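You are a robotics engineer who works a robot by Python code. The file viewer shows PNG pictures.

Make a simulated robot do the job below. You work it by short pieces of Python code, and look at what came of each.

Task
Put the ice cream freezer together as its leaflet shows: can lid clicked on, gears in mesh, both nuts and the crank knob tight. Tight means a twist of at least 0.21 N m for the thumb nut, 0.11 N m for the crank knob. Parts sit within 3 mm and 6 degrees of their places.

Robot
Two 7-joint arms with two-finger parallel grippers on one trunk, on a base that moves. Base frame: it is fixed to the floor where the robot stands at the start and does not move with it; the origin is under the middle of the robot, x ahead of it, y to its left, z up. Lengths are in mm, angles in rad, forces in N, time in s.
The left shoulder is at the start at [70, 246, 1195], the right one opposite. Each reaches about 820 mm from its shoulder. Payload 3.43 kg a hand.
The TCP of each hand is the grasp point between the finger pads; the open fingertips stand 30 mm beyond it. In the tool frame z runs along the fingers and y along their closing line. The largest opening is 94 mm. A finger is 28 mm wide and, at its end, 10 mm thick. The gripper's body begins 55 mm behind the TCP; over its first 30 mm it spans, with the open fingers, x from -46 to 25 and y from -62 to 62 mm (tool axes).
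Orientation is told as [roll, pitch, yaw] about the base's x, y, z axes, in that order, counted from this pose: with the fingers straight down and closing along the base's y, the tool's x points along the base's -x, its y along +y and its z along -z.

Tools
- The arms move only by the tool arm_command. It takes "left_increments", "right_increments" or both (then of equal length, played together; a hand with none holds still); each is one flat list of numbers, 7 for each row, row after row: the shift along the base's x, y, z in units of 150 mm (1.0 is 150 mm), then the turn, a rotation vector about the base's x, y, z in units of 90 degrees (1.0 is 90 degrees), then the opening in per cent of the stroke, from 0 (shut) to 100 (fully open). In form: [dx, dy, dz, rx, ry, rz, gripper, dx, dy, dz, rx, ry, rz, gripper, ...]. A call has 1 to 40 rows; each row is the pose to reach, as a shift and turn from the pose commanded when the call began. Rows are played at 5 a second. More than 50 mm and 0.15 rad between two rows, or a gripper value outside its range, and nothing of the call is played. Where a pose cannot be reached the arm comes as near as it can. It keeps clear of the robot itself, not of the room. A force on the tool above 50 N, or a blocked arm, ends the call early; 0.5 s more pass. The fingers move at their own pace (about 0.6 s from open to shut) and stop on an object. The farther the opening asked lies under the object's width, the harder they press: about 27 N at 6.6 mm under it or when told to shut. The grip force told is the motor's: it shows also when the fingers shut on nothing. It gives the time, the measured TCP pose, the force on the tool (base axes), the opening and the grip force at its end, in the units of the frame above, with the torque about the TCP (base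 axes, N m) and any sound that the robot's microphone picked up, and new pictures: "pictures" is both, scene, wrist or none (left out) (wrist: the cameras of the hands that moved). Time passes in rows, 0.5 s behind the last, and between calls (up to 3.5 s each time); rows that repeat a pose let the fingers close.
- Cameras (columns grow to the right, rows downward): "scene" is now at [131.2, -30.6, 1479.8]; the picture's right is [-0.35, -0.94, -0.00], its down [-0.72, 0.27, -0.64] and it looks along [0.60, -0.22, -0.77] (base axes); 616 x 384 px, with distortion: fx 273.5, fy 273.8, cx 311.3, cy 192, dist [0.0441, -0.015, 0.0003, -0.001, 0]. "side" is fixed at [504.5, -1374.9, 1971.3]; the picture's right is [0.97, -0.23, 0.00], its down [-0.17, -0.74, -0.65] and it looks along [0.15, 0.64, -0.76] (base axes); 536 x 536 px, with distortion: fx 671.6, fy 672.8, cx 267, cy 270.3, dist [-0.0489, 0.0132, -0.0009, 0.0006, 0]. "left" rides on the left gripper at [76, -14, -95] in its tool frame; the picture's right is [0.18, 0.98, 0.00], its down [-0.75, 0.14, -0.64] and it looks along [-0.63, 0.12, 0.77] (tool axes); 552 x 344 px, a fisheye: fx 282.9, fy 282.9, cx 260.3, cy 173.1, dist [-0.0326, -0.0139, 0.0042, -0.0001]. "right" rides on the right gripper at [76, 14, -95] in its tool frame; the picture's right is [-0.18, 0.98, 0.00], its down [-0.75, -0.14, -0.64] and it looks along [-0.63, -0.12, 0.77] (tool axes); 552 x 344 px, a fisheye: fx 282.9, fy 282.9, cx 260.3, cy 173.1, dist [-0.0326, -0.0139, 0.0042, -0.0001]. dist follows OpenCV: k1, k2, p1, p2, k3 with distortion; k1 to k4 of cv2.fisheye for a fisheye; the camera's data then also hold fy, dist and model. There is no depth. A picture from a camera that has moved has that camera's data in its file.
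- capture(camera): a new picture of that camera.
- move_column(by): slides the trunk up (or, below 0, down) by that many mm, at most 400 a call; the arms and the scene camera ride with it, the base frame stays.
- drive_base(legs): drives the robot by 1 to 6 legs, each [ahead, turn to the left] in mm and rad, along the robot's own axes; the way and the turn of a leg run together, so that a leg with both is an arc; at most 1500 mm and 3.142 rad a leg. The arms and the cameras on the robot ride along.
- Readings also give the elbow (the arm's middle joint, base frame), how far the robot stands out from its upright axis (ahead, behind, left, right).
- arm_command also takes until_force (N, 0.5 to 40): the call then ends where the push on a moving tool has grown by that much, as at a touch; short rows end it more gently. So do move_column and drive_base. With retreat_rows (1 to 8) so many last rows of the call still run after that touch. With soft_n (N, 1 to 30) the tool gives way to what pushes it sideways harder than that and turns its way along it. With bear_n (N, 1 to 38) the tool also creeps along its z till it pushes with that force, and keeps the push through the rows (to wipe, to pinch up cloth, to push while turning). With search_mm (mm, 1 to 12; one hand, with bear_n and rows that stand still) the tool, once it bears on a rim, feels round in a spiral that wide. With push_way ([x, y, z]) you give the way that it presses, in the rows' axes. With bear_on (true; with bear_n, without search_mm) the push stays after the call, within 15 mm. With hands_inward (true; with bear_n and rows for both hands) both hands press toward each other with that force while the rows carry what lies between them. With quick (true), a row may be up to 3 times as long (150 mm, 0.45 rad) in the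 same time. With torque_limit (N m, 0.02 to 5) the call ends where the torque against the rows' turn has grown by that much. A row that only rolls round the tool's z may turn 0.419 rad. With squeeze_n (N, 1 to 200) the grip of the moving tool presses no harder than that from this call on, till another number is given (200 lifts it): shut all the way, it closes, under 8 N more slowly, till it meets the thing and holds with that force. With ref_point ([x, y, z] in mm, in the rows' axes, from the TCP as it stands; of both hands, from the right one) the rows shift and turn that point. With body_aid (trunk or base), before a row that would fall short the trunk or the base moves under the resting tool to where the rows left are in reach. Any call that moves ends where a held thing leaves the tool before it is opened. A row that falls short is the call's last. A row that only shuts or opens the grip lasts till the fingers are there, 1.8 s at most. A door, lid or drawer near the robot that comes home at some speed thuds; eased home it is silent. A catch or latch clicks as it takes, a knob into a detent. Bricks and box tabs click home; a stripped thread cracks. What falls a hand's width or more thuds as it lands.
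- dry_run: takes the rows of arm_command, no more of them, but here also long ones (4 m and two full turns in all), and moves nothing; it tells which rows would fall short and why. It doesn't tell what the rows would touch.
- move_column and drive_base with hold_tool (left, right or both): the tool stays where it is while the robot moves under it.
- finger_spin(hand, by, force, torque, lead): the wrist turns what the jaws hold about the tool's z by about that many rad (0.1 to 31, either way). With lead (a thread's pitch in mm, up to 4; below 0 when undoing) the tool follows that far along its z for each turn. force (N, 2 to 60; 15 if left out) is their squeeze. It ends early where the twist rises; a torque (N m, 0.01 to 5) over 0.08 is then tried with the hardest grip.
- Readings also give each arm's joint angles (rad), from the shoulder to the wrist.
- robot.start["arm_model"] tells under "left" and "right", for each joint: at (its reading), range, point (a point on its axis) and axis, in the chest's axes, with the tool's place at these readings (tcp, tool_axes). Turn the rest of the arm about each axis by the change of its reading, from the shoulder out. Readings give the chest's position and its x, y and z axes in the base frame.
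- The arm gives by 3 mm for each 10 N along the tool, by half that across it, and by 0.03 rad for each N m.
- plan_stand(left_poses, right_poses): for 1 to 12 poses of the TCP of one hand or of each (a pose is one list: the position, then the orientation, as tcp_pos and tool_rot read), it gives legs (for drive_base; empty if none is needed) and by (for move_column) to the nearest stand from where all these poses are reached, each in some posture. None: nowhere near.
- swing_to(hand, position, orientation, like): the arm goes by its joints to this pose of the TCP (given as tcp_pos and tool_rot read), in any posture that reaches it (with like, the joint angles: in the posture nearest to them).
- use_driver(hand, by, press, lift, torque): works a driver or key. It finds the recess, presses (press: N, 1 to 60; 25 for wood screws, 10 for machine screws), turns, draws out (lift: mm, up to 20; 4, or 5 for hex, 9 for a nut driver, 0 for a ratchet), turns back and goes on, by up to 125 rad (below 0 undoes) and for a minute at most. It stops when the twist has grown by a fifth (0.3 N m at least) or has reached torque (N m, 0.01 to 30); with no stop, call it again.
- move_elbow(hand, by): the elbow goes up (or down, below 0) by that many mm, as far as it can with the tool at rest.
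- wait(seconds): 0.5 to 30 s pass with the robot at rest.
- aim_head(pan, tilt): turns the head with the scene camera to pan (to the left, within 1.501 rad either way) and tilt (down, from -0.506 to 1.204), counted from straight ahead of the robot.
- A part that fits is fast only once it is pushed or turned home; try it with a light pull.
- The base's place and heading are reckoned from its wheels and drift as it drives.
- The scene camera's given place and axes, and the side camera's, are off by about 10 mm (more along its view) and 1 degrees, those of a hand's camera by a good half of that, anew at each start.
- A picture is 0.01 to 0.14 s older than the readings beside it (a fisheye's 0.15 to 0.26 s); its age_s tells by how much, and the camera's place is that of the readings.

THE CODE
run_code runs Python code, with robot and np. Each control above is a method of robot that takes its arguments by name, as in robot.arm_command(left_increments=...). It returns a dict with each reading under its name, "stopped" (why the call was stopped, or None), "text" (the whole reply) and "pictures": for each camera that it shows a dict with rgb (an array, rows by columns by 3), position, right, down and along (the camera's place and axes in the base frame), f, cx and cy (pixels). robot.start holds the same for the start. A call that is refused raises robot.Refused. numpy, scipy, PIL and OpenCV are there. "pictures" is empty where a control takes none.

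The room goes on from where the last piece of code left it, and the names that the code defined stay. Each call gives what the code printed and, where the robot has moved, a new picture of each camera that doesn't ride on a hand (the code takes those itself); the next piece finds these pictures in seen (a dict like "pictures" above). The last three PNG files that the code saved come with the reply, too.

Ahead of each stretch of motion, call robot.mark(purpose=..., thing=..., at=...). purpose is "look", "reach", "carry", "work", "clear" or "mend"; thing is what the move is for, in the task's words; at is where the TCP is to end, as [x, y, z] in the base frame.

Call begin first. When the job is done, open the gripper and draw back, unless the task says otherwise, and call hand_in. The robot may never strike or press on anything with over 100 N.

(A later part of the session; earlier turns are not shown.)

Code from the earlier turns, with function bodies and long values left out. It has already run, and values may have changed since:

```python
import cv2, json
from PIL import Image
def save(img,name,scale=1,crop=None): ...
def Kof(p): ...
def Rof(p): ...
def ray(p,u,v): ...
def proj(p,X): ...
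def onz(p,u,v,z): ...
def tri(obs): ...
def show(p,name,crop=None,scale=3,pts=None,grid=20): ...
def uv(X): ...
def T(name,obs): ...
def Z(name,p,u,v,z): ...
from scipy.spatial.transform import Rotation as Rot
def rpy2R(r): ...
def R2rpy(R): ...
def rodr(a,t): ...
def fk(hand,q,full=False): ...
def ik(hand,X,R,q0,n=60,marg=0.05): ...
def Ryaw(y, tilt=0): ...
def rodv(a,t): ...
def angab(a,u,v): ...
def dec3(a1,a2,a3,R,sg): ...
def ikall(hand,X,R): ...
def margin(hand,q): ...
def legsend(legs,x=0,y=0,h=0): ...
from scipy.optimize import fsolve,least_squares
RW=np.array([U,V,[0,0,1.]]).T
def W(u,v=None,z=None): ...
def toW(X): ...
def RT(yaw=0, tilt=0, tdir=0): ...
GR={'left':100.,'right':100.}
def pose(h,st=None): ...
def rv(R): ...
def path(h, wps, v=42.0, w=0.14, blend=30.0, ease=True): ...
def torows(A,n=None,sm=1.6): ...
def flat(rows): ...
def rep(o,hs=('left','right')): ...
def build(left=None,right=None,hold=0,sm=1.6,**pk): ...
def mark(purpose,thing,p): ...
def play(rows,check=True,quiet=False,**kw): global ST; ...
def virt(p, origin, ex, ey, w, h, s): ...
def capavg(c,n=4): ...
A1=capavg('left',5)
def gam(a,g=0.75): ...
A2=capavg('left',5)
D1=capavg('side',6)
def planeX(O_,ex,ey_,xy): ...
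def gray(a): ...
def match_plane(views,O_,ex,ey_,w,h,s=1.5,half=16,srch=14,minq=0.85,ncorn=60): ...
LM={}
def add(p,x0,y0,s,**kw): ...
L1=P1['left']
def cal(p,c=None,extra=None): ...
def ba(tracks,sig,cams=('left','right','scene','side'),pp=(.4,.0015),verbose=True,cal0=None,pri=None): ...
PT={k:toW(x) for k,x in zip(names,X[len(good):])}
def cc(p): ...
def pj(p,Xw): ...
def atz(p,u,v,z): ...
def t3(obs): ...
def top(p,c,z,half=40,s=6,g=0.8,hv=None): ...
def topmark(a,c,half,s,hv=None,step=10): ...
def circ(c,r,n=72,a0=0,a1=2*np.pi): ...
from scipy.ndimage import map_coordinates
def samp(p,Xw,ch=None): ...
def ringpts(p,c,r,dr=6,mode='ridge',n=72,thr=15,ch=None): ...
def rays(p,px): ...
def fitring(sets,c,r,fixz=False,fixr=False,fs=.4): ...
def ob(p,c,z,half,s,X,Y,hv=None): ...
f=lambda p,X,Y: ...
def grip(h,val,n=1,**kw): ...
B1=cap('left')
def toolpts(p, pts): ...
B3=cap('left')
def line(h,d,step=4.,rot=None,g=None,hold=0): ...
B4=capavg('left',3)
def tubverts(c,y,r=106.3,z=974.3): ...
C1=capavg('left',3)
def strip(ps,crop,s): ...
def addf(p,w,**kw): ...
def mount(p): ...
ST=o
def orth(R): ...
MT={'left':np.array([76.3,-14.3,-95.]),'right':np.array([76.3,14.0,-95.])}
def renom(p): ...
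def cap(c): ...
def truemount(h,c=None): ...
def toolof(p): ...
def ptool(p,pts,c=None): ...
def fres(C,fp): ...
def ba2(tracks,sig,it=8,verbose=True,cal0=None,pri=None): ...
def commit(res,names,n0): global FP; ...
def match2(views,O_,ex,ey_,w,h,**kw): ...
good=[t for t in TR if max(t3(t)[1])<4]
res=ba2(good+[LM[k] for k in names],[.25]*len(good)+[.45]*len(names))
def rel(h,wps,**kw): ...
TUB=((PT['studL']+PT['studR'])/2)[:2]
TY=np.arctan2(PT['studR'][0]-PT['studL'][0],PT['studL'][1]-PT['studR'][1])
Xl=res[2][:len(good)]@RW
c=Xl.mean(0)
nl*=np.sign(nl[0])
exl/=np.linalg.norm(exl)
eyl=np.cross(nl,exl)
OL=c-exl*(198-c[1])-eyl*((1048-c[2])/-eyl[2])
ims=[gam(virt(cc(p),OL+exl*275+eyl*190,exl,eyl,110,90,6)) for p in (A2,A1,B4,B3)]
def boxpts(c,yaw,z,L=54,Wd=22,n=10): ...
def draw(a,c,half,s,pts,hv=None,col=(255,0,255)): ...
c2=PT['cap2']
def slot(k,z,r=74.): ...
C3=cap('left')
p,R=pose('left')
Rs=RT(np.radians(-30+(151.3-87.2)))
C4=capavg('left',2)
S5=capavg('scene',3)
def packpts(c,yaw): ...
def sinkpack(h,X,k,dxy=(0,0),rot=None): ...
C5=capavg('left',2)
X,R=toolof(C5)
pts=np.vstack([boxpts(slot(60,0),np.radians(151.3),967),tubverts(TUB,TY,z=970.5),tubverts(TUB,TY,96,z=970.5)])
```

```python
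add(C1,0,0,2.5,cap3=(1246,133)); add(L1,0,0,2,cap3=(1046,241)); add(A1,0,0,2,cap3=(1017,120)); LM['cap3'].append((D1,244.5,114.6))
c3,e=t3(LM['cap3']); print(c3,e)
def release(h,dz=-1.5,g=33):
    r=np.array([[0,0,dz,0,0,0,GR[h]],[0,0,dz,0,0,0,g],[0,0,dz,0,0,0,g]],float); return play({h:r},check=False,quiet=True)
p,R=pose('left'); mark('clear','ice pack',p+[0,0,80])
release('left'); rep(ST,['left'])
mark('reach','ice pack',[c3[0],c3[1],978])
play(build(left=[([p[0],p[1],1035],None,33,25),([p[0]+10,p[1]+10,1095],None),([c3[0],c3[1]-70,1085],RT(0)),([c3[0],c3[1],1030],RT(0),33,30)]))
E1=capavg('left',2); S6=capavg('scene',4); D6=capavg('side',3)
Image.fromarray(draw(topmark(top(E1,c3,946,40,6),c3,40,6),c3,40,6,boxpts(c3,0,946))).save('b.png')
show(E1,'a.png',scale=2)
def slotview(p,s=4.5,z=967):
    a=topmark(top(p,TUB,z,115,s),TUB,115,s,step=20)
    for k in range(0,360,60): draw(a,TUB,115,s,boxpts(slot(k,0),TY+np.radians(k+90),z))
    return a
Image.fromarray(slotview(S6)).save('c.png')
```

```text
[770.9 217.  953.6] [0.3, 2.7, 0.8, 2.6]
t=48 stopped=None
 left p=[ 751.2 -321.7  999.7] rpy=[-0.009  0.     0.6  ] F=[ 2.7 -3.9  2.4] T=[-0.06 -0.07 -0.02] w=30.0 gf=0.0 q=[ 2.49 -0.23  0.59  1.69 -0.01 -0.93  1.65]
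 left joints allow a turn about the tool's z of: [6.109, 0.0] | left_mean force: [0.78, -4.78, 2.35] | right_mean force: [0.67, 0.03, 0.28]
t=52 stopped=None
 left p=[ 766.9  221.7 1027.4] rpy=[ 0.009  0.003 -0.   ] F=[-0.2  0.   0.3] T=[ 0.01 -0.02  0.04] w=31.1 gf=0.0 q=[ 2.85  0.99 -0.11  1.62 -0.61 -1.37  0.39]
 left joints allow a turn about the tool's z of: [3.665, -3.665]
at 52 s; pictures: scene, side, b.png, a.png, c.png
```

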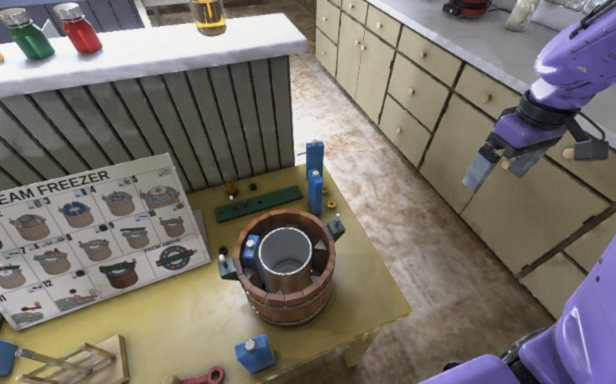

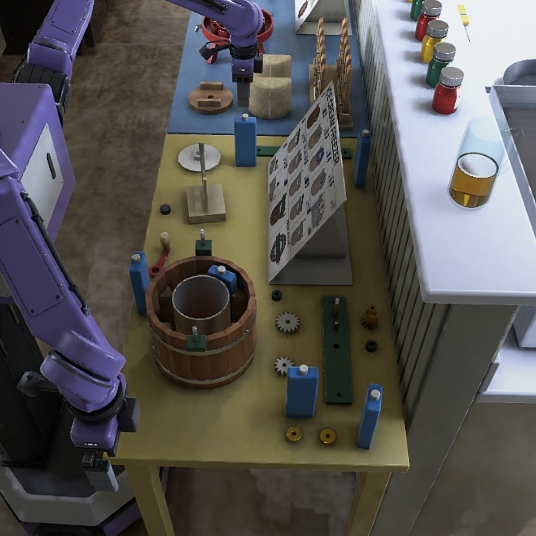

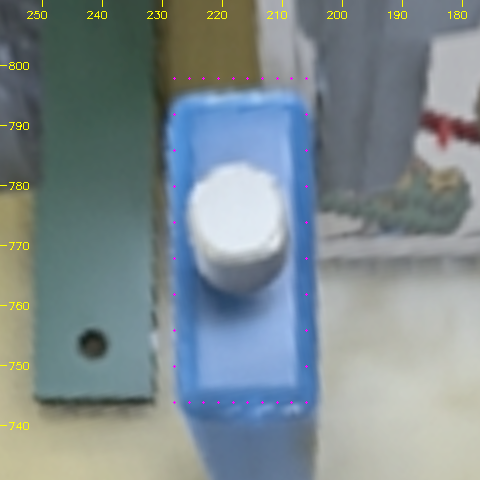

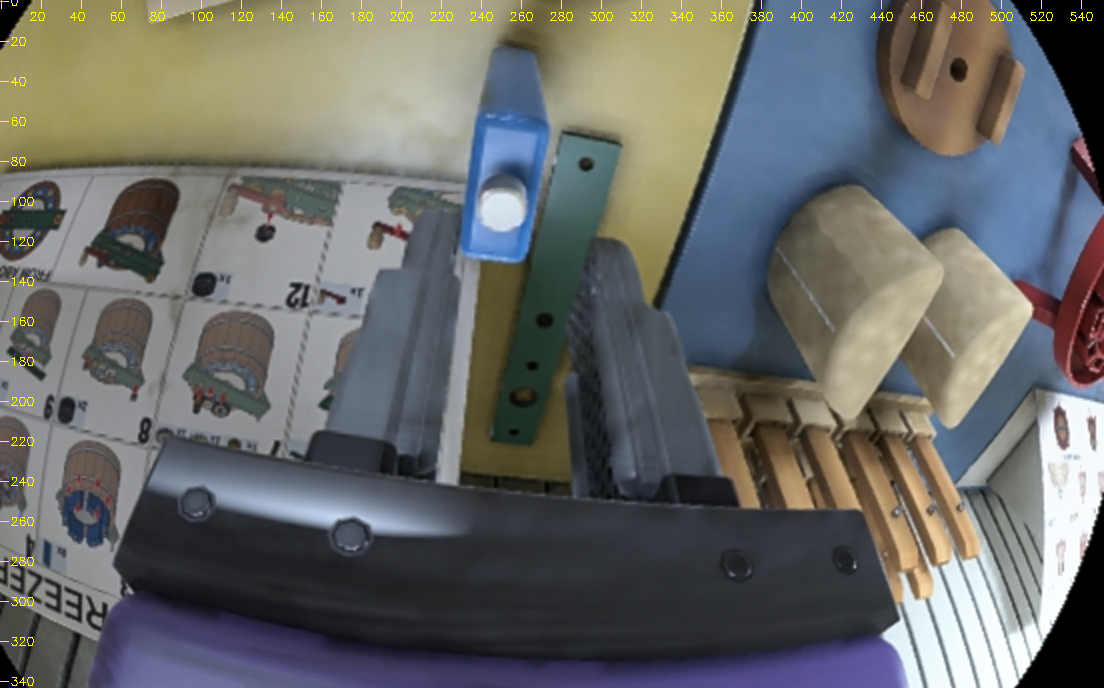

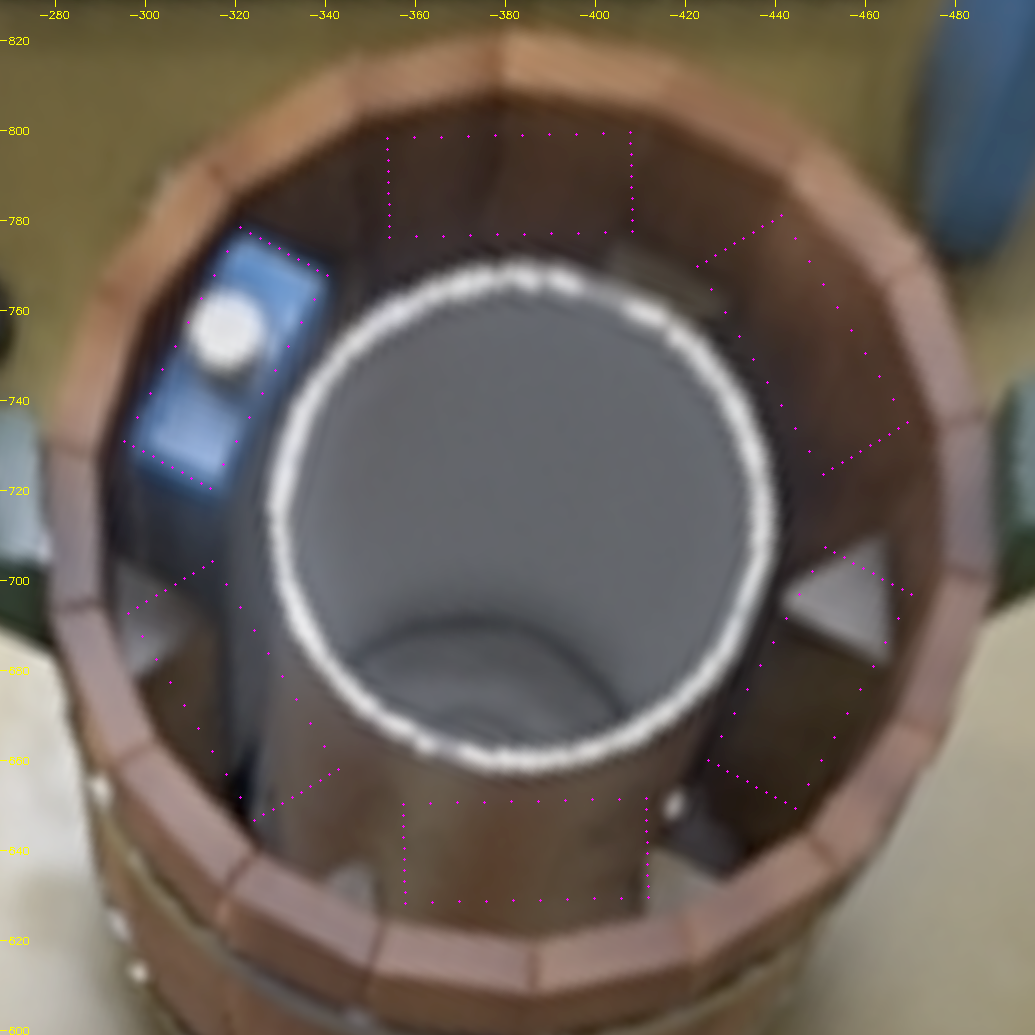

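```python
def capblob(p,c,z,half=20,s=6):
    a=virt(cc(p),[c[0]+half,c[1]+half,z],[0,-1,0],[-1,0,0],2*half,2*half,s).astype(float); m=a.min(2); m=cv2.GaussianBlur(m,(0,0),2)
    k=np.zeros((int(19*s)|1,)*2); r=k.shape[0]//2; yy,xx=np.mgrid[-r:r+1,-r:r+1]; rr=np.hypot(xx,yy)/s; k[rr<7.2]=1/(rr<7.2).sum(); o=(rr>7.8)&(rr<9.5); k[o]=-1/o.sum()
    f=cv2.filter2D(m,-1,k); y,x=np.unravel_index(f.argmax(),f.shape); return np.array([c[0]+half-y/s,c[1]+half-x/s,z])
def captri(ps,c,z): return t3([(p,*pj(p,capblob(p,c,z))[0]) for p in ps])
print('placed',captri([S6,D6],slot(60,0),979),slot(60,979).round(1))
print('cap2 check',capblob(C1,c2,958.5),capblob(A2,c2,958.5),'cap3',capblob(E1,c3,958.5))
def pickpack(h,pic,c,Rt,z=979.3):
    X,R=toolof(pic); d=np.r_[c[:2],z]-X; mark('reach','ice pack',np.r_[c[:2],z])
    play(rel(h,[([d[0],d[1],d[2]+25],Rt,33,30),(d,Rt,33,18)]),quiet=True)
    grip(h,0); assert 12<ST[h+'_gripper_width']<19
c3=np.array([768.8,216.8,958.5])
pickpack('left',E1,c3,RT(0))
p,R=pose('left'); Rs=RT(np.radians(31.3-.9))
mark('carry','ice pack',slot(120,1000))
play(build(left=[([p[0],p[1],1040],None,0,30),([p[0]-15,p[1]-20,1222],RT(np.radians(10)),0),([680,-300,1225],Rs,0),(slot(120,1200),None,0,25),(slot(120,1165),None,0,25)],hold=1))
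E2=capavg('left',2); S7=capavg('scene',3)
X,R=toolof(E2); print(X,R2rpy(R),slot(120,0))
def packpts(c,yaw,dz=32.1): return np.vstack([boxpts(c,yaw,c[2]-dz),boxpts(c,yaw,c[2]-dz-147)])
pts=np.vstack([packpts(X,np.radians(31.3)),tubverts(TUB,TY,z=970.5),tubverts(TUB,TY,96,z=970.5)])
show(E2,'a.png',(130,0,400,200),4,pts=pj(E2,pts)); show(S7,'c.png',(180,150,350,330),5,pts=pj(S7,pts))
```

```text
placed (array([ 741.8, -330.6,  979. ]), [12.8, 12.8]) [ 749.3 -317.8  979. ]
cap2 check [766.4855073   11.48593679 958.5       ] [766.31884063  11.31927013 958.5       ] cap3 [769.4        216.66666667 958.5       ]
t=54 stopped=None
 left p=[770.  216.2 979.1] rpy=[ 0.     0.    -0.002] F=[-0.6  0.2  1. ] T=[ 0.02 -0.01 -0.02] w=15.1 gf=27.2 q=[ 2.72  1.04 -0.06  1.61 -0.7  -1.26  0.38]
 left joints allow a turn about the tool's z of: [3.665, -3.665] | left_mean force: [0.03, 0.32, 0.37] | right_mean force: [0.08, 0.07, -0.15]
t=60 stopped=None
 left p=[ 676.1 -320.1 1166.2] rpy=[ 0.008 -0.003  0.533] F=[-0.3 -1.  -2. ] T=[-0.    0.04 -0.01] w=15.1 gf=27.1 q=[ 2.49  0.24  1.16  1.8  -0.24 -1.59  2.28]
 left joints allow a turn about the tool's z of: [6.283, -1.222]
[ 675.3268443 -320.2691449 1166.1565918] [ 0.00701286 -0.00297331  0.53219993] [ 675.32235808 -319.5346386     0.        ]
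at 60 s; pictures: scene, side, a.png, c.png
```

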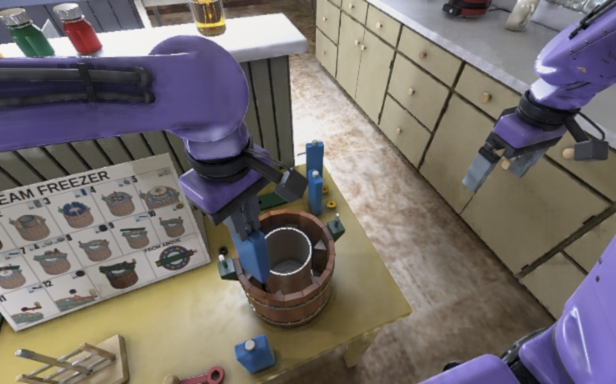

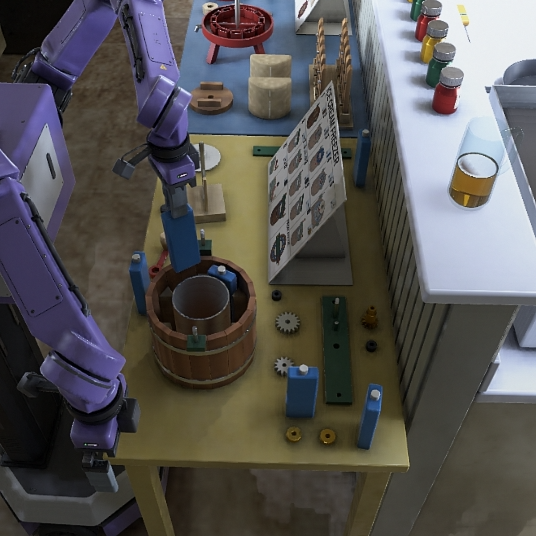

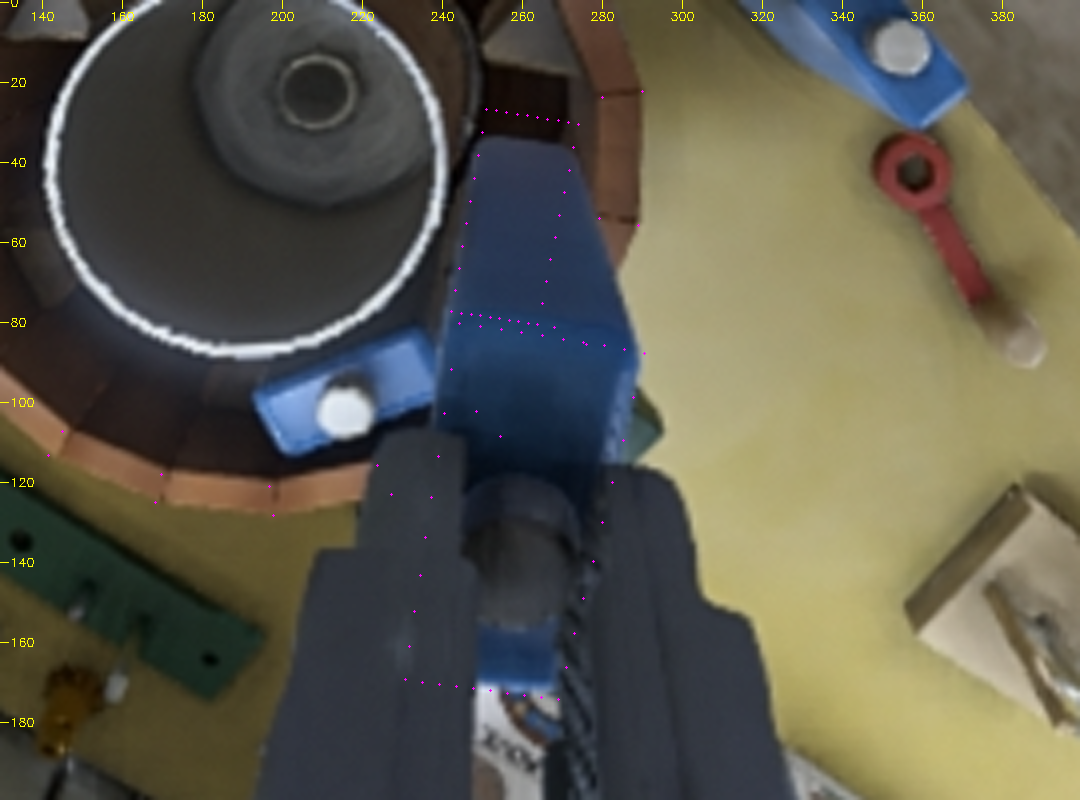

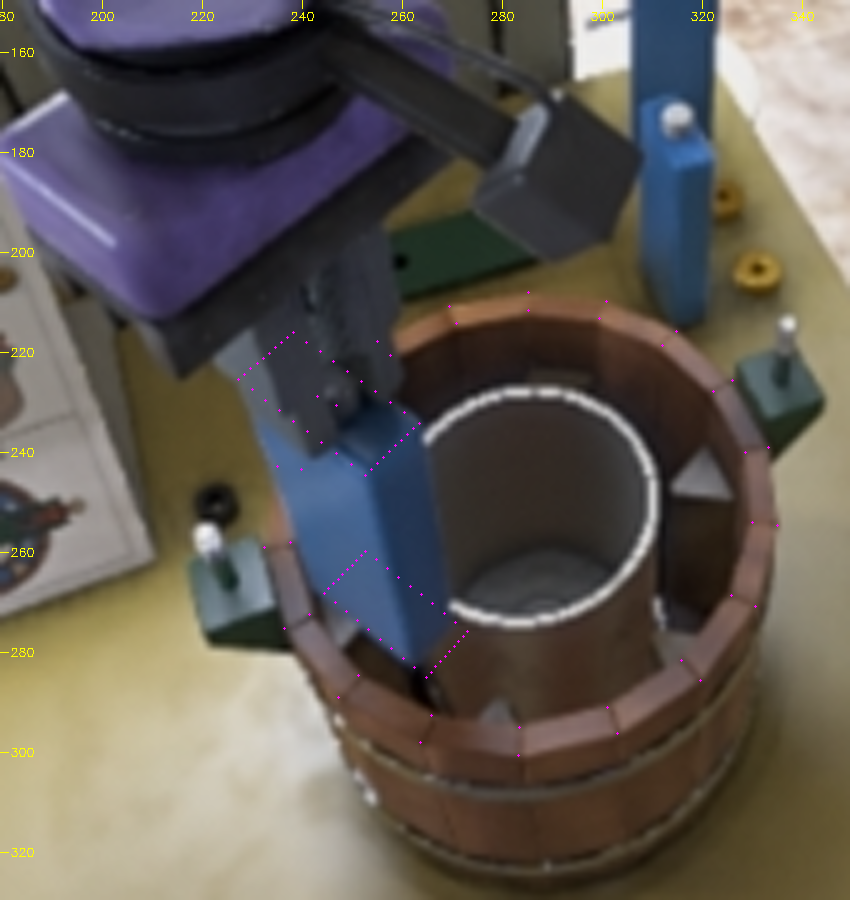

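```python
from scipy.spatial import ConvexHull
_sp=np.random.RandomState(0).randn(150,3); _sp/=np.linalg.norm(_sp,axis=1,keepdims=True)
PK=np.vstack([np.array([a*24,b*8,z])+3*_sp for a in (-1,1) for b in (-1,1) for z in (-3,-144)])
def packR(x): return Rot.from_rotvec([x[4],x[5],0]).as_matrix()@rodr(np.array([0,0,1.]),x[3])
def outline(p,pts,n=140):
    q=cc(p); c=(pts@RW.T-q['position'])@Rof(q).T; H=ConvexHull(c[:,:2]/c[:,2:]).vertices; out=[]
    px=pj(p,pts[H]); L=np.linalg.norm(np.roll(px,-1,0)-px,axis=1); cum=np.r_[0,np.cumsum(L)]
    s=np.linspace(0,cum[-1],n,endpoint=False); i=np.searchsorted(cum,s,'right')-1; f=(s-cum[i])/L[i]
    return H[i],H[(i+1)%len(H)],f
def blue(p): a=p['rgb'].astype(float); return cv2.GaussianBlur((a[...,2]-a[...,0])/(a[...,2]+a[...,0]+15),(0,0),.6)
def fitpack(ps,x0,pri=(1.5,1.5,.7,.05,.05,.05),verbose=True):
    x=np.array(x0,float); chs=[blue(p) for p in ps]
    for it,rng in enumerate((9,5,3,2)):
        pts=x[:3]+PK@packR(x).T; obs=[]
        for p,ch in zip(ps,chs):
            a,b,f=outline(p,pts); M=PK[a]*(1-f[:,None])+PK[b]*f[:,None]; q=pj(p,x[:3]+M@packR(x).T)
            t=np.roll(q,-1,0)-np.roll(q,1,0); t/=np.linalg.norm(t,axis=1,keepdims=True); n=np.c_[t[:,1],-t[:,0]]; n*=np.sign(((q-q.mean(0))*n).sum(1))[:,None]
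            s=np.arange(-rng-2,rng+2.01,.25); Q=q[:,None]+n[:,None]*s[None,:,None]; I=map_coordinates(ch,[Q[...,1],Q[...,0]],order=1,cval=np.nan)
            g=I[:,:-12]-I[:,12:]; g=np.nan_to_num(g); k=g.argmax(1); ar=np.arange(len(k)); ok=(g.max(1)>.15)&(k>0)&(k<g.shape[1]-1)&(I[ar,k]>.16)&(I[ar,k+12]<.12)
            if p['cam'] in MT: ok&=(M[:,2]<-12)|(np.abs(M[:,0])>20)
            obs.append((p,M[ok],q[ok]+n[ok]*s[k[ok]+6,None],n[ok]))
        def res(y): return np.concatenate([((pj(p,y[:3]+M@packR(y).T)-e)*n).sum(1)/.6 for p,M,e,n in obs if len(M)]+[(y-x0)/pri])
        s_=least_squares(res,x,loss='soft_l1',x_scale=[1,1,1,.01,.01,.01]); x=s_.x
    if verbose: print('pack top',x[:3].round(1),'yaw %.1f'%np.degrees(x[3]),'tilt',x[4:].round(3),'bottom',(x[:3]+packR(x)@[0,0,-147]).round(1),[len(o[1]) for o in obs],'res %.2f'%np.median(np.abs(s_.fun)))
    return x,obs
x0=np.r_[X-[0,0,32.1],np.radians(31.3),0,0]
fitpack([E2],x0); fitpack([S7],x0); x,obs=fitpack([E2,S7],x0)
show(E2,'a.png',(200,0,330,200),5,pts=obs[0][2]); show(S7,'c.png',(210,200,300,300),8,pts=obs[1][2])
Xc=toolof(C4)[0]; fitpack([C4,S5],np.r_[Xc-[0,0,30],np.radians(151.3),0,0]);
print(capblob(E2,slot(60,0),979),capblob(S6,slot(60,0),979),t3([(q,*pj(q,capblob(q,slot(60,0),979,12))[0]) for q in (E2,S6)]))
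```

```text
pack top [ 675.8 -319.8 1133.6] yaw 30.1 tilt [-0.002 -0.012] bottom [ 677.6 -320.1  986.7] [34] res 0.40
pack top [ 674.2 -321.5 1134.2] yaw 34.3 tilt [ 0.039 -0.019] bottom [ 677.1 -315.7  987.3] [105] res 0.78
pack top [ 673.1 -321.2 1136.4] yaw 35.9 tilt [ 0.033 -0.028] bottom [ 677.3 -316.3  989.5] [32, 104] res 0.51
pack top [ 750.5 -316.  1133.3] yaw 151.0 tilt [-0.008  0.005] bottom [ 749.7 -317.2  986.3] [54, 80] res 0.79
[ 748.46926526 -316.99133015  979.        ] [ 729.46926526 -337.65799682  979.        ] (array([ 747.5, -317.5,  980.4]), [0.3, 0.3])
at 60 s; pictures: a.png, c.png
```

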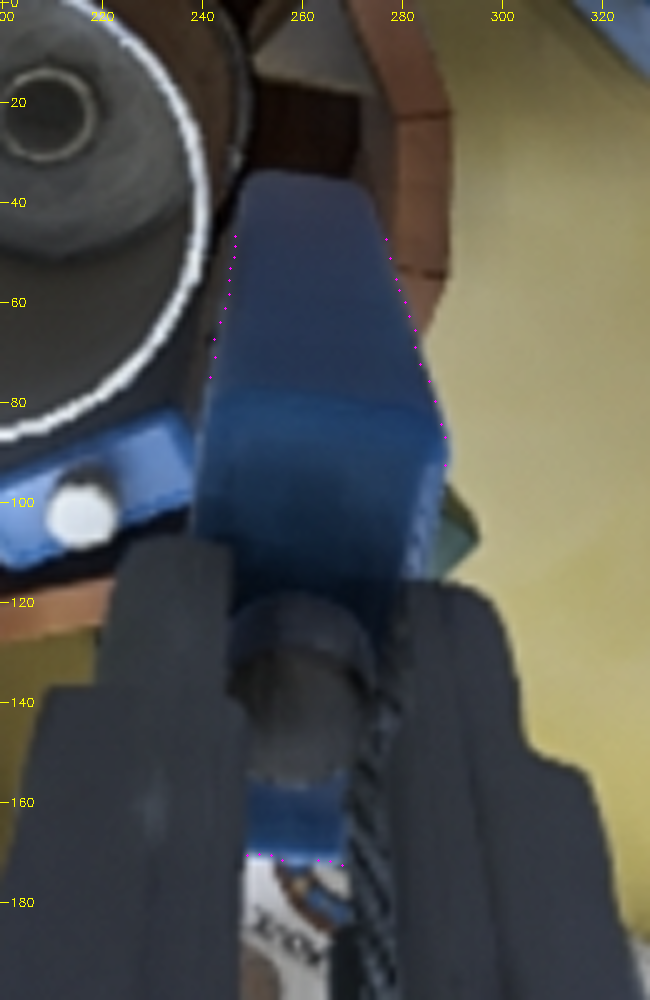

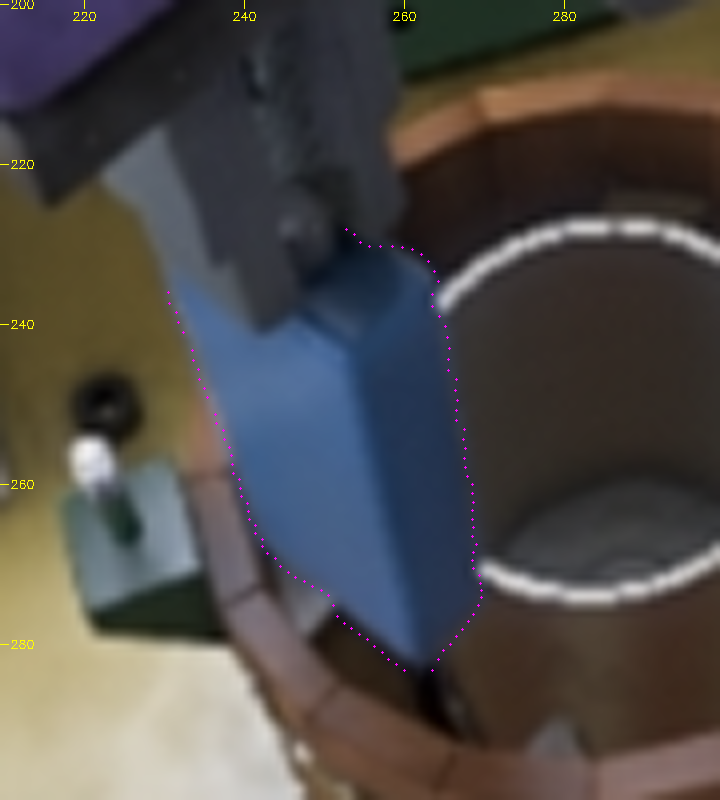

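```python
E3=capavg('left',3)
def heldpts(p,yawrel,tilt,dz=32.1):
    # pack in the tool's frame: long axis at yawrel from tool x, swung by tilt about the closing line through the cap
    P_=(PK@rodr(np.array([0,0,1.]),yawrel).T)*[1,1,-1]+[0,0,dz]; piv=np.array([0,0,26.]); return (P_-piv)@rodr(np.array([0,1.,0]),tilt).T+piv
def hullpx(q):
    h=q[ConvexHull(q).vertices]; o=[]
    for a,b in zip(h,np.roll(h,-1,0)):
        n=max(int(np.linalg.norm(b-a)/2),1); o+=[a+(b-a)*k/n for k in range(n)]
    return np.array(o)
ims=[]
for p,yr,t,dz in ((E3,0,0,32.1),(E3,0,-.03,32.1),(C4,np.radians(-117.2),0,30)):
    show(dict(rgb=gam(p['rgb'],.6)),'a.png',(215,15,300,185),6,pts=hullpx(ptool(p,heldpts(p,yr,t,dz))),grid=10); ims.append(np.array(Image.open('a.png')))
Image.fromarray(np.hstack(ims)).save('a.png')
```

```text
at 60 s; pictures: a.png
```

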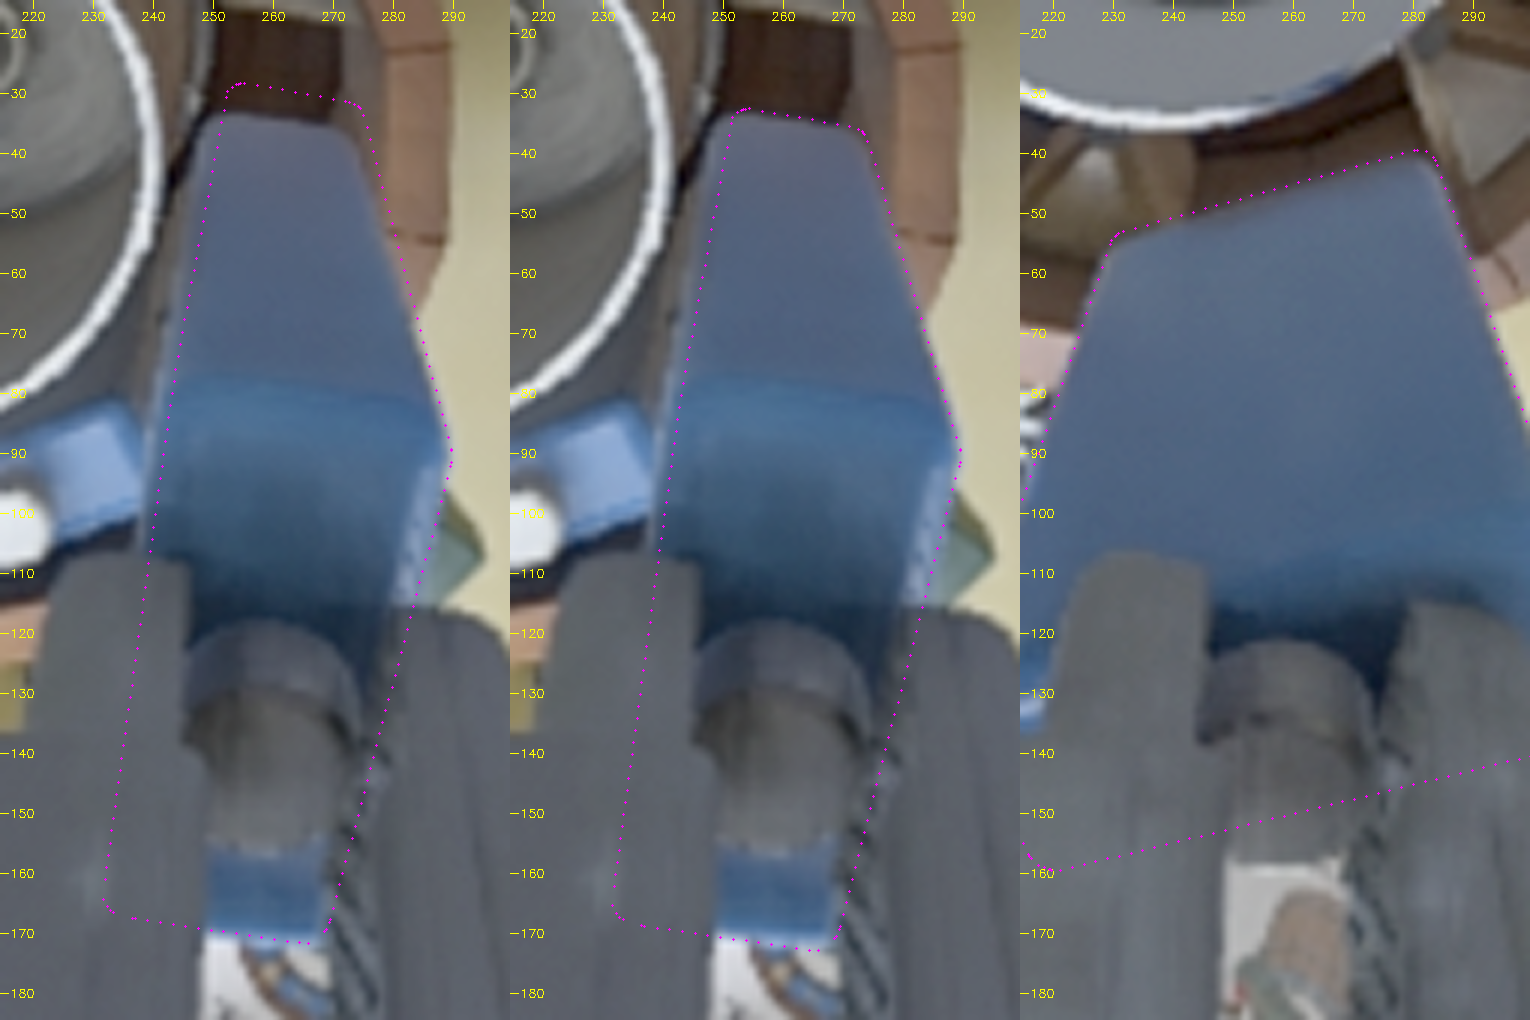

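```python
sinkpack('left',X,120,dxy=(.7,.2),rot=np.array([-.0133,.0295,0]))
E4=capavg('left',2); X,R=toolof(E4); print(X,R2rpy(R))
pts=np.vstack([boxpts(slot(120,0),np.radians(31.3),967),tubverts(TUB,TY,z=970.5),tubverts(TUB,TY,96,z=970.5)])
show(E4,'a.png',scale=2.4,pts=pj(E4,pts))
```

```text
t=68 stopped=stopped in row 34 (left hand): the force on the tool changed by as much as was asked; the commanded pose now lies on the row's line, as far along as the tool got
 left p=[ 678.  -320.7  999.2] rpy=[0.007 0.028 0.532] F=[-0.2  0.9 -1.1] T=[0.01 0.03 0.  ] w=15.1 gf=27.1 q=[ 2.25  0.14  0.98  1.93 -0.65 -1.14  2.24]
 left joints allow a turn about the tool's z of: [6.283, -1.396] | stopped in row 34 (left hand): the force on the tool changed by as much as was asked; the commanded pose now lies on the row's line, as far along as the tool got
[ 677.313546  -320.4325394  999.3150828] [0.00699639 0.02781822 0.53160538]
at 68 s; pictures: scene, side, a.png
```

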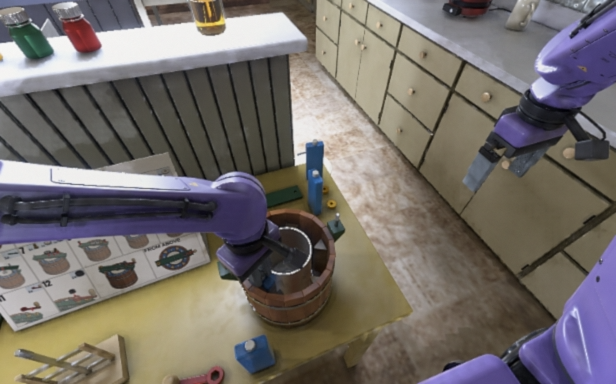

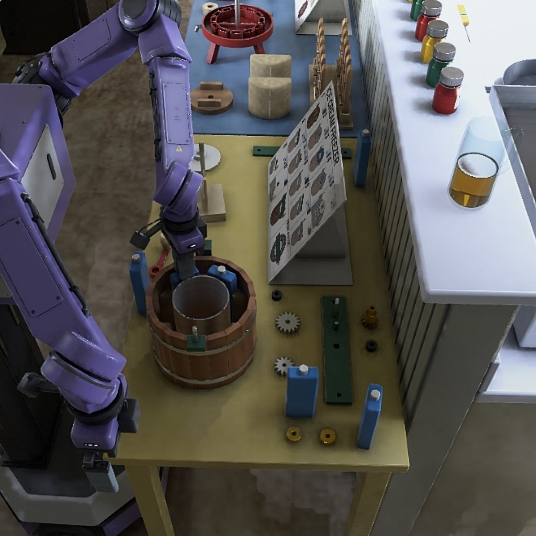

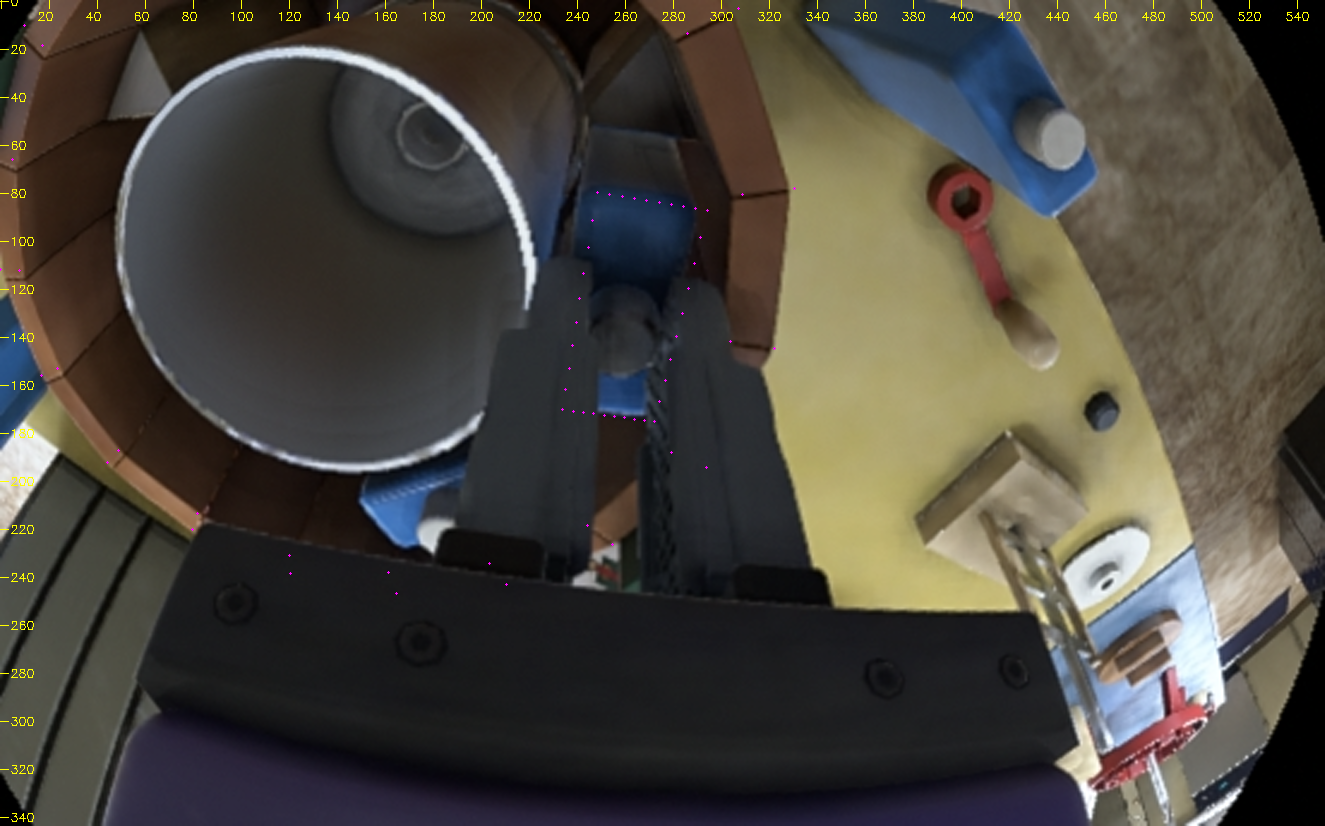

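```python
add(E2,130,0,4,cap1=(901,48)); add(E4,0,0,2.4,cap1=(1061,141)); c1,e=t3(LM['cap1']); print(c1,e)
p,R=pose('left'); mark('clear','ice pack',p+[0,0,50])
release('left',-.5,22)
mark('reach','ice pack',[c1[0],c1[1],978])
play(build(left=[([p[0],p[1],1030],None,22,20),([p[0]-15,p[1]+5,1055],None,26),([c1[0],c1[1],1035],RT(0),33,30)]))
F1=capavg('left',2); S8=capavg('scene',4)
c1=capblob(F1,c1,958.5,12); print(c1)
Image.fromarray(draw(topmark(top(F1,c1,946,40,6),c1,40,6),c1,40,6,boxpts(c1,np.pi/2,946))).save('b.png')
show(F1,'a.png',scale=2)
```

```text
[ 571.3 -273.6  957.5] [1.0, 1.1, 0.6, 1.3]
t=71 stopped=None
 left p=[ 569.4 -273.2 1035.6] rpy=[0.008 0.005 0.001] F=[ 0.3 -0.4  0.2] T=[ 0.01 -0.03 -0.02] w=30.5 gf=0.0 q=[ 2.37  0.35  1.14  2.35 -0.7  -1.21  2.03]
 left joints allow a turn about the tool's z of: [6.109, -1.745]
[ 570.96666667 -273.1         958.5       ]
at 71 s; pictures: scene, side, b.png, a.png
```

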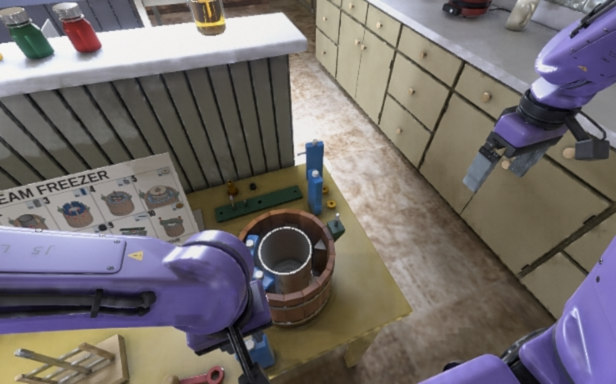

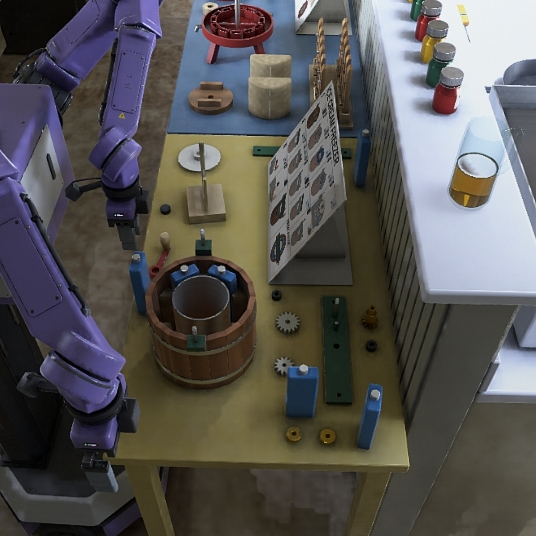

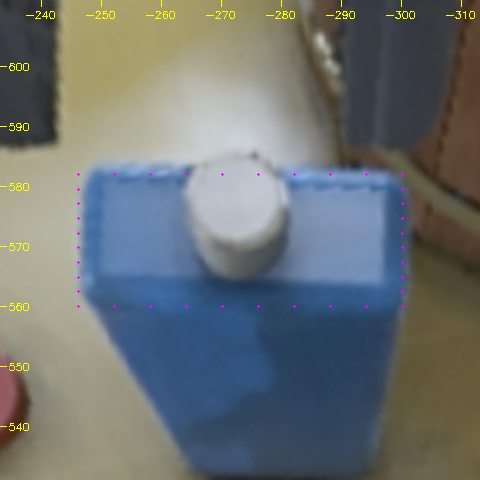

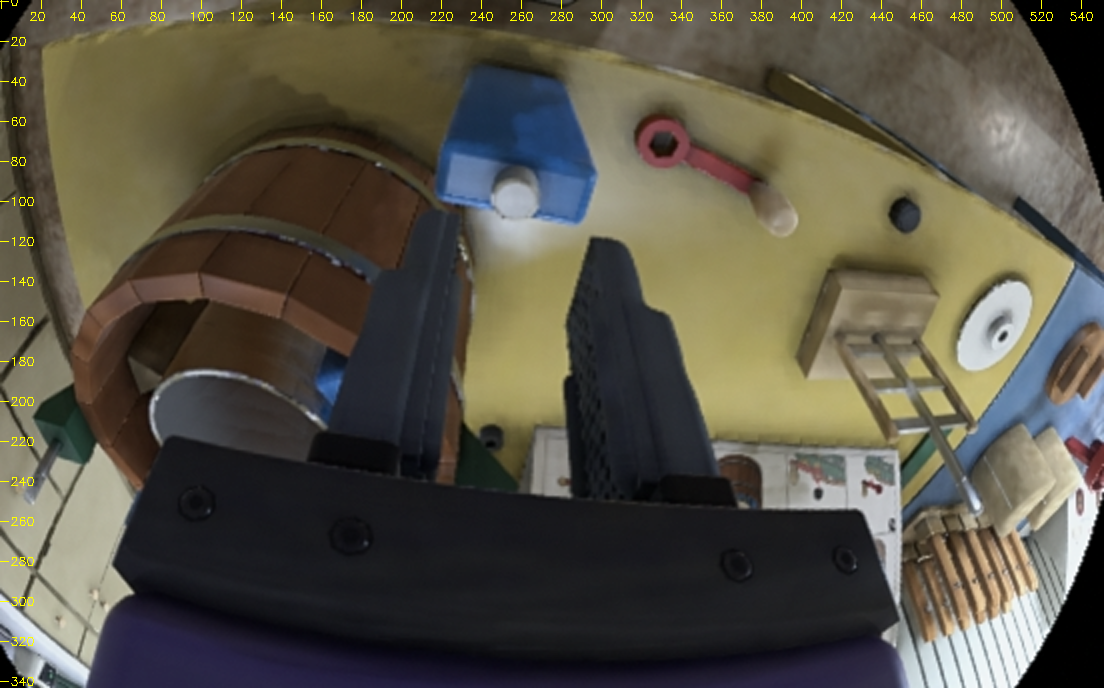

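```python
pickpack('left',F1,np.array([571.5,-273.8,958.5]),RT(0),977.8)
p,R=pose('left'); Rs=RT(np.radians(91.3-88.7))
mark('carry','ice pack',slot(180,998))
play(build(left=[([p[0],p[1],1040],None,0,30),([p[0],p[1],1185],None,0,36),(slot(180,1180),Rs,0,25),(slot(180,1165),None,0,20)],hold=1))
F2=capavg('left',2); S9=capavg('scene',3)
X,R=toolof(F2); print(X,R2rpy(R),slot(180,0))
def heldview(p,yr,dz,ts=(0,),name='a.png'):
    ims=[]
    for t in ts:
        show(dict(rgb=gam(p['rgb'],.6)),name,(205,15,320,185),6,pts=hullpx(ptool(p,heldpts(p,yr,t,dz))),grid=10); ims.append(np.array(Image.open(name)))
    Image.fromarray(np.hstack(ims)).save(name)
heldview(F2,np.radians(-88.7),30.6)
pts=np.vstack([packpts(X,np.radians(91.3),30.6),tubverts(TUB,TY,z=970.5),tubverts(TUB,TY,96,z=970.5)])
show(S9,'c.png',(200,180,380,350),5,pts=pj(S9,pts))
```

```text
t=73 stopped=None
 left p=[ 573.7 -274.4  979.5] rpy=[-0.003 -0.002  0.002] F=[-0.6 -0.7  5. ] T=[ 0.06 -0.04 -0.01] w=15.2 gf=26.2 q=[ 2.26  0.27  1.03  2.35 -0.95 -1.06  2.09]
 left joints allow a turn about the tool's z of: [5.934, -2.094] | left_mean force: [0.12, -0.82, 3.75] | right_mean force: [0.13, 0.32, 0.05]
t=76 stopped=None
 left p=[ 637.8 -383.4 1162.2] rpy=[-0.003 -0.005  0.039] F=[-0.1 -0.  -1.7] T=[-0.01 -0.    0.01] w=15.2 gf=26.5 q=[ 2.44  0.08  1.28  1.73 -0.25 -1.58  1.93]
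 left joints allow a turn about the tool's z of: [6.109, -1.571]
[ 637.71980594 -383.86212054 1162.23258603] [-0.00265322 -0.00379464  0.03937002] [ 639.81311973 -384.45839382    0.        ]
at 76 s; pictures: scene, side, a.png, c.png
```

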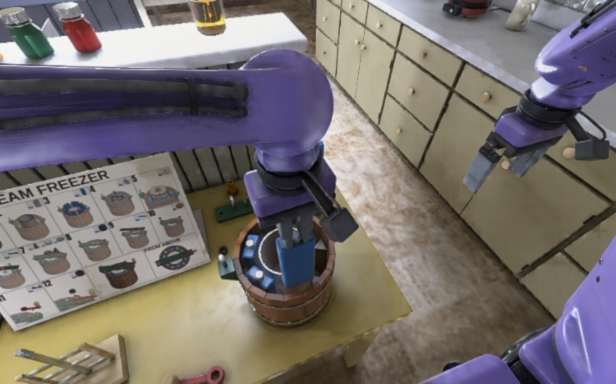

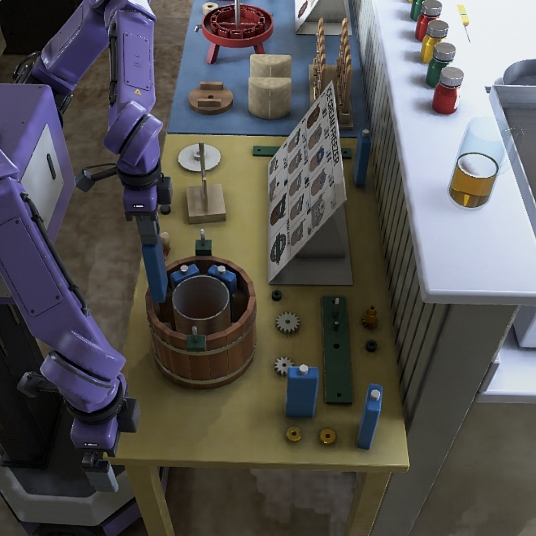

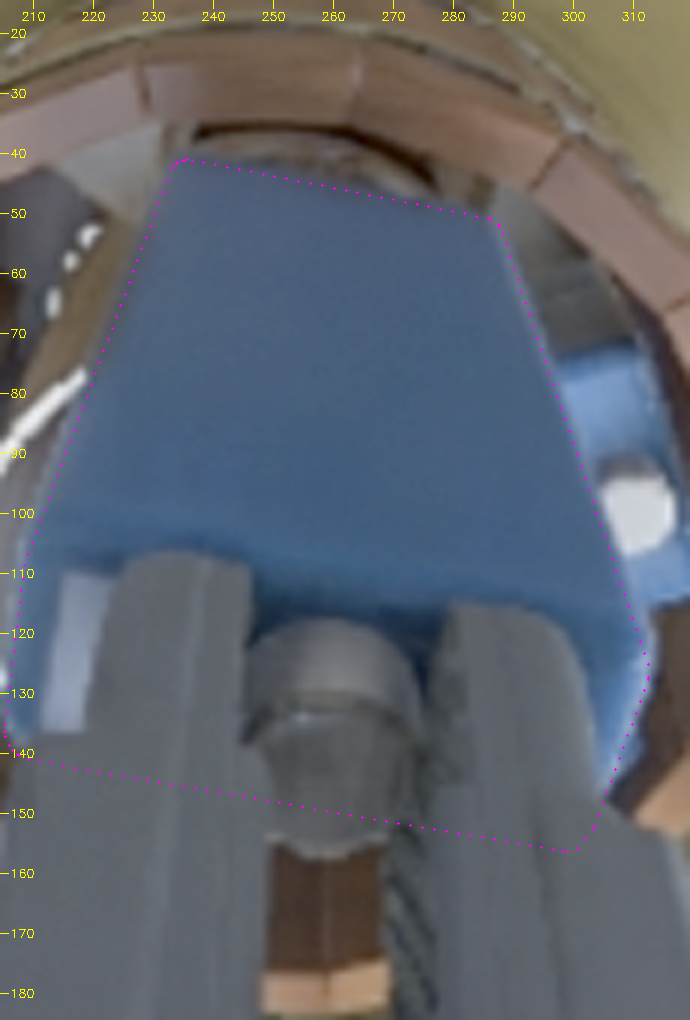

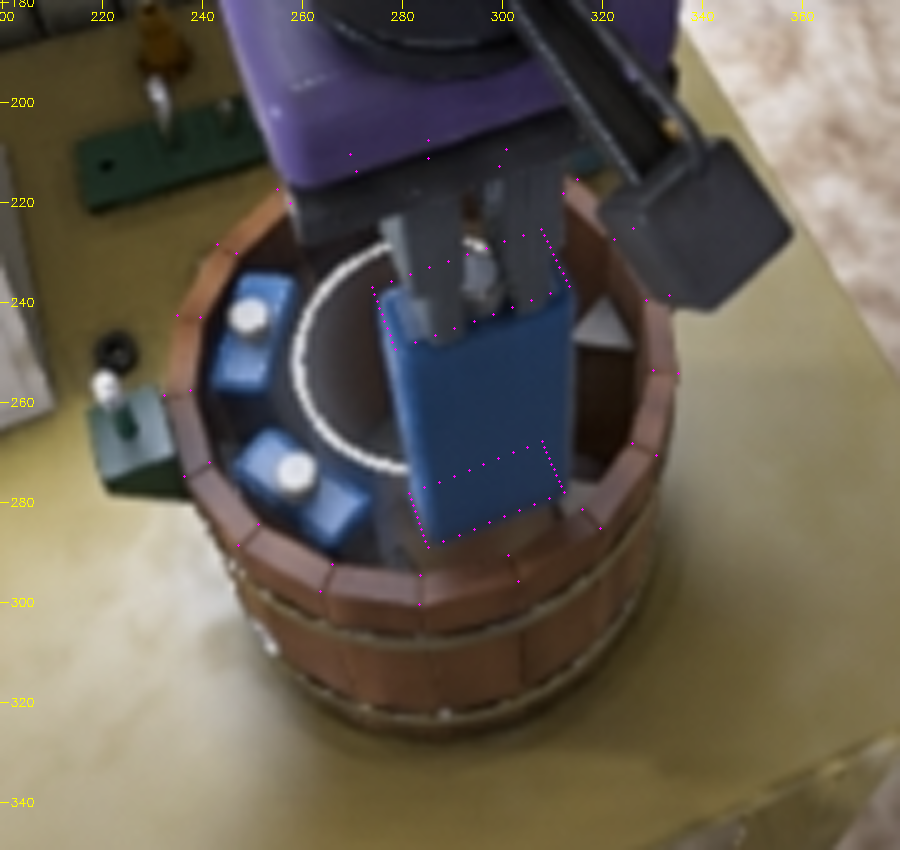

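```python
sinkpack('left',X,180,dxy=(-.3,.5),rot=np.array([.002,.003,.003]))
F3=capavg('left',2); X,R=toolof(F3); print(X,R2rpy(R))
pts=np.vstack([boxpts(slot(180,0),np.radians(91.3),967),tubverts(TUB,TY,z=970.5),tubverts(TUB,TY,96,z=970.5)])
show(F3,'a.png',scale=2.4,pts=pj(F3,pts))
```

```text
t=83 stopped=stopped in row 34 (left hand): the force on the tool changed by as much as was asked; the commanded pose now lies on the row's line, as far along as the tool got
 left p=[ 641.7 -384.6  998.6] rpy=[0.002 0.005 0.039] F=[ 0.5  0.  -1.7] T=[ 0.03 -0.    0.02] w=15.2 gf=26.8 q=[ 2.21 -0.04  1.09  1.84 -0.65 -1.18  1.93]
 left joints allow a turn about the tool's z of: [5.934, -1.396] | stopped in row 34 (left hand): the force on the tool changed by as much as was asked; the commanded pose now lies on the row's line, as far along as the tool got
[ 641.46891504 -384.55085411  998.83320098] [0.00208951 0.00489896 0.03938808]
at 83 s; pictures: scene, side, a.png
```

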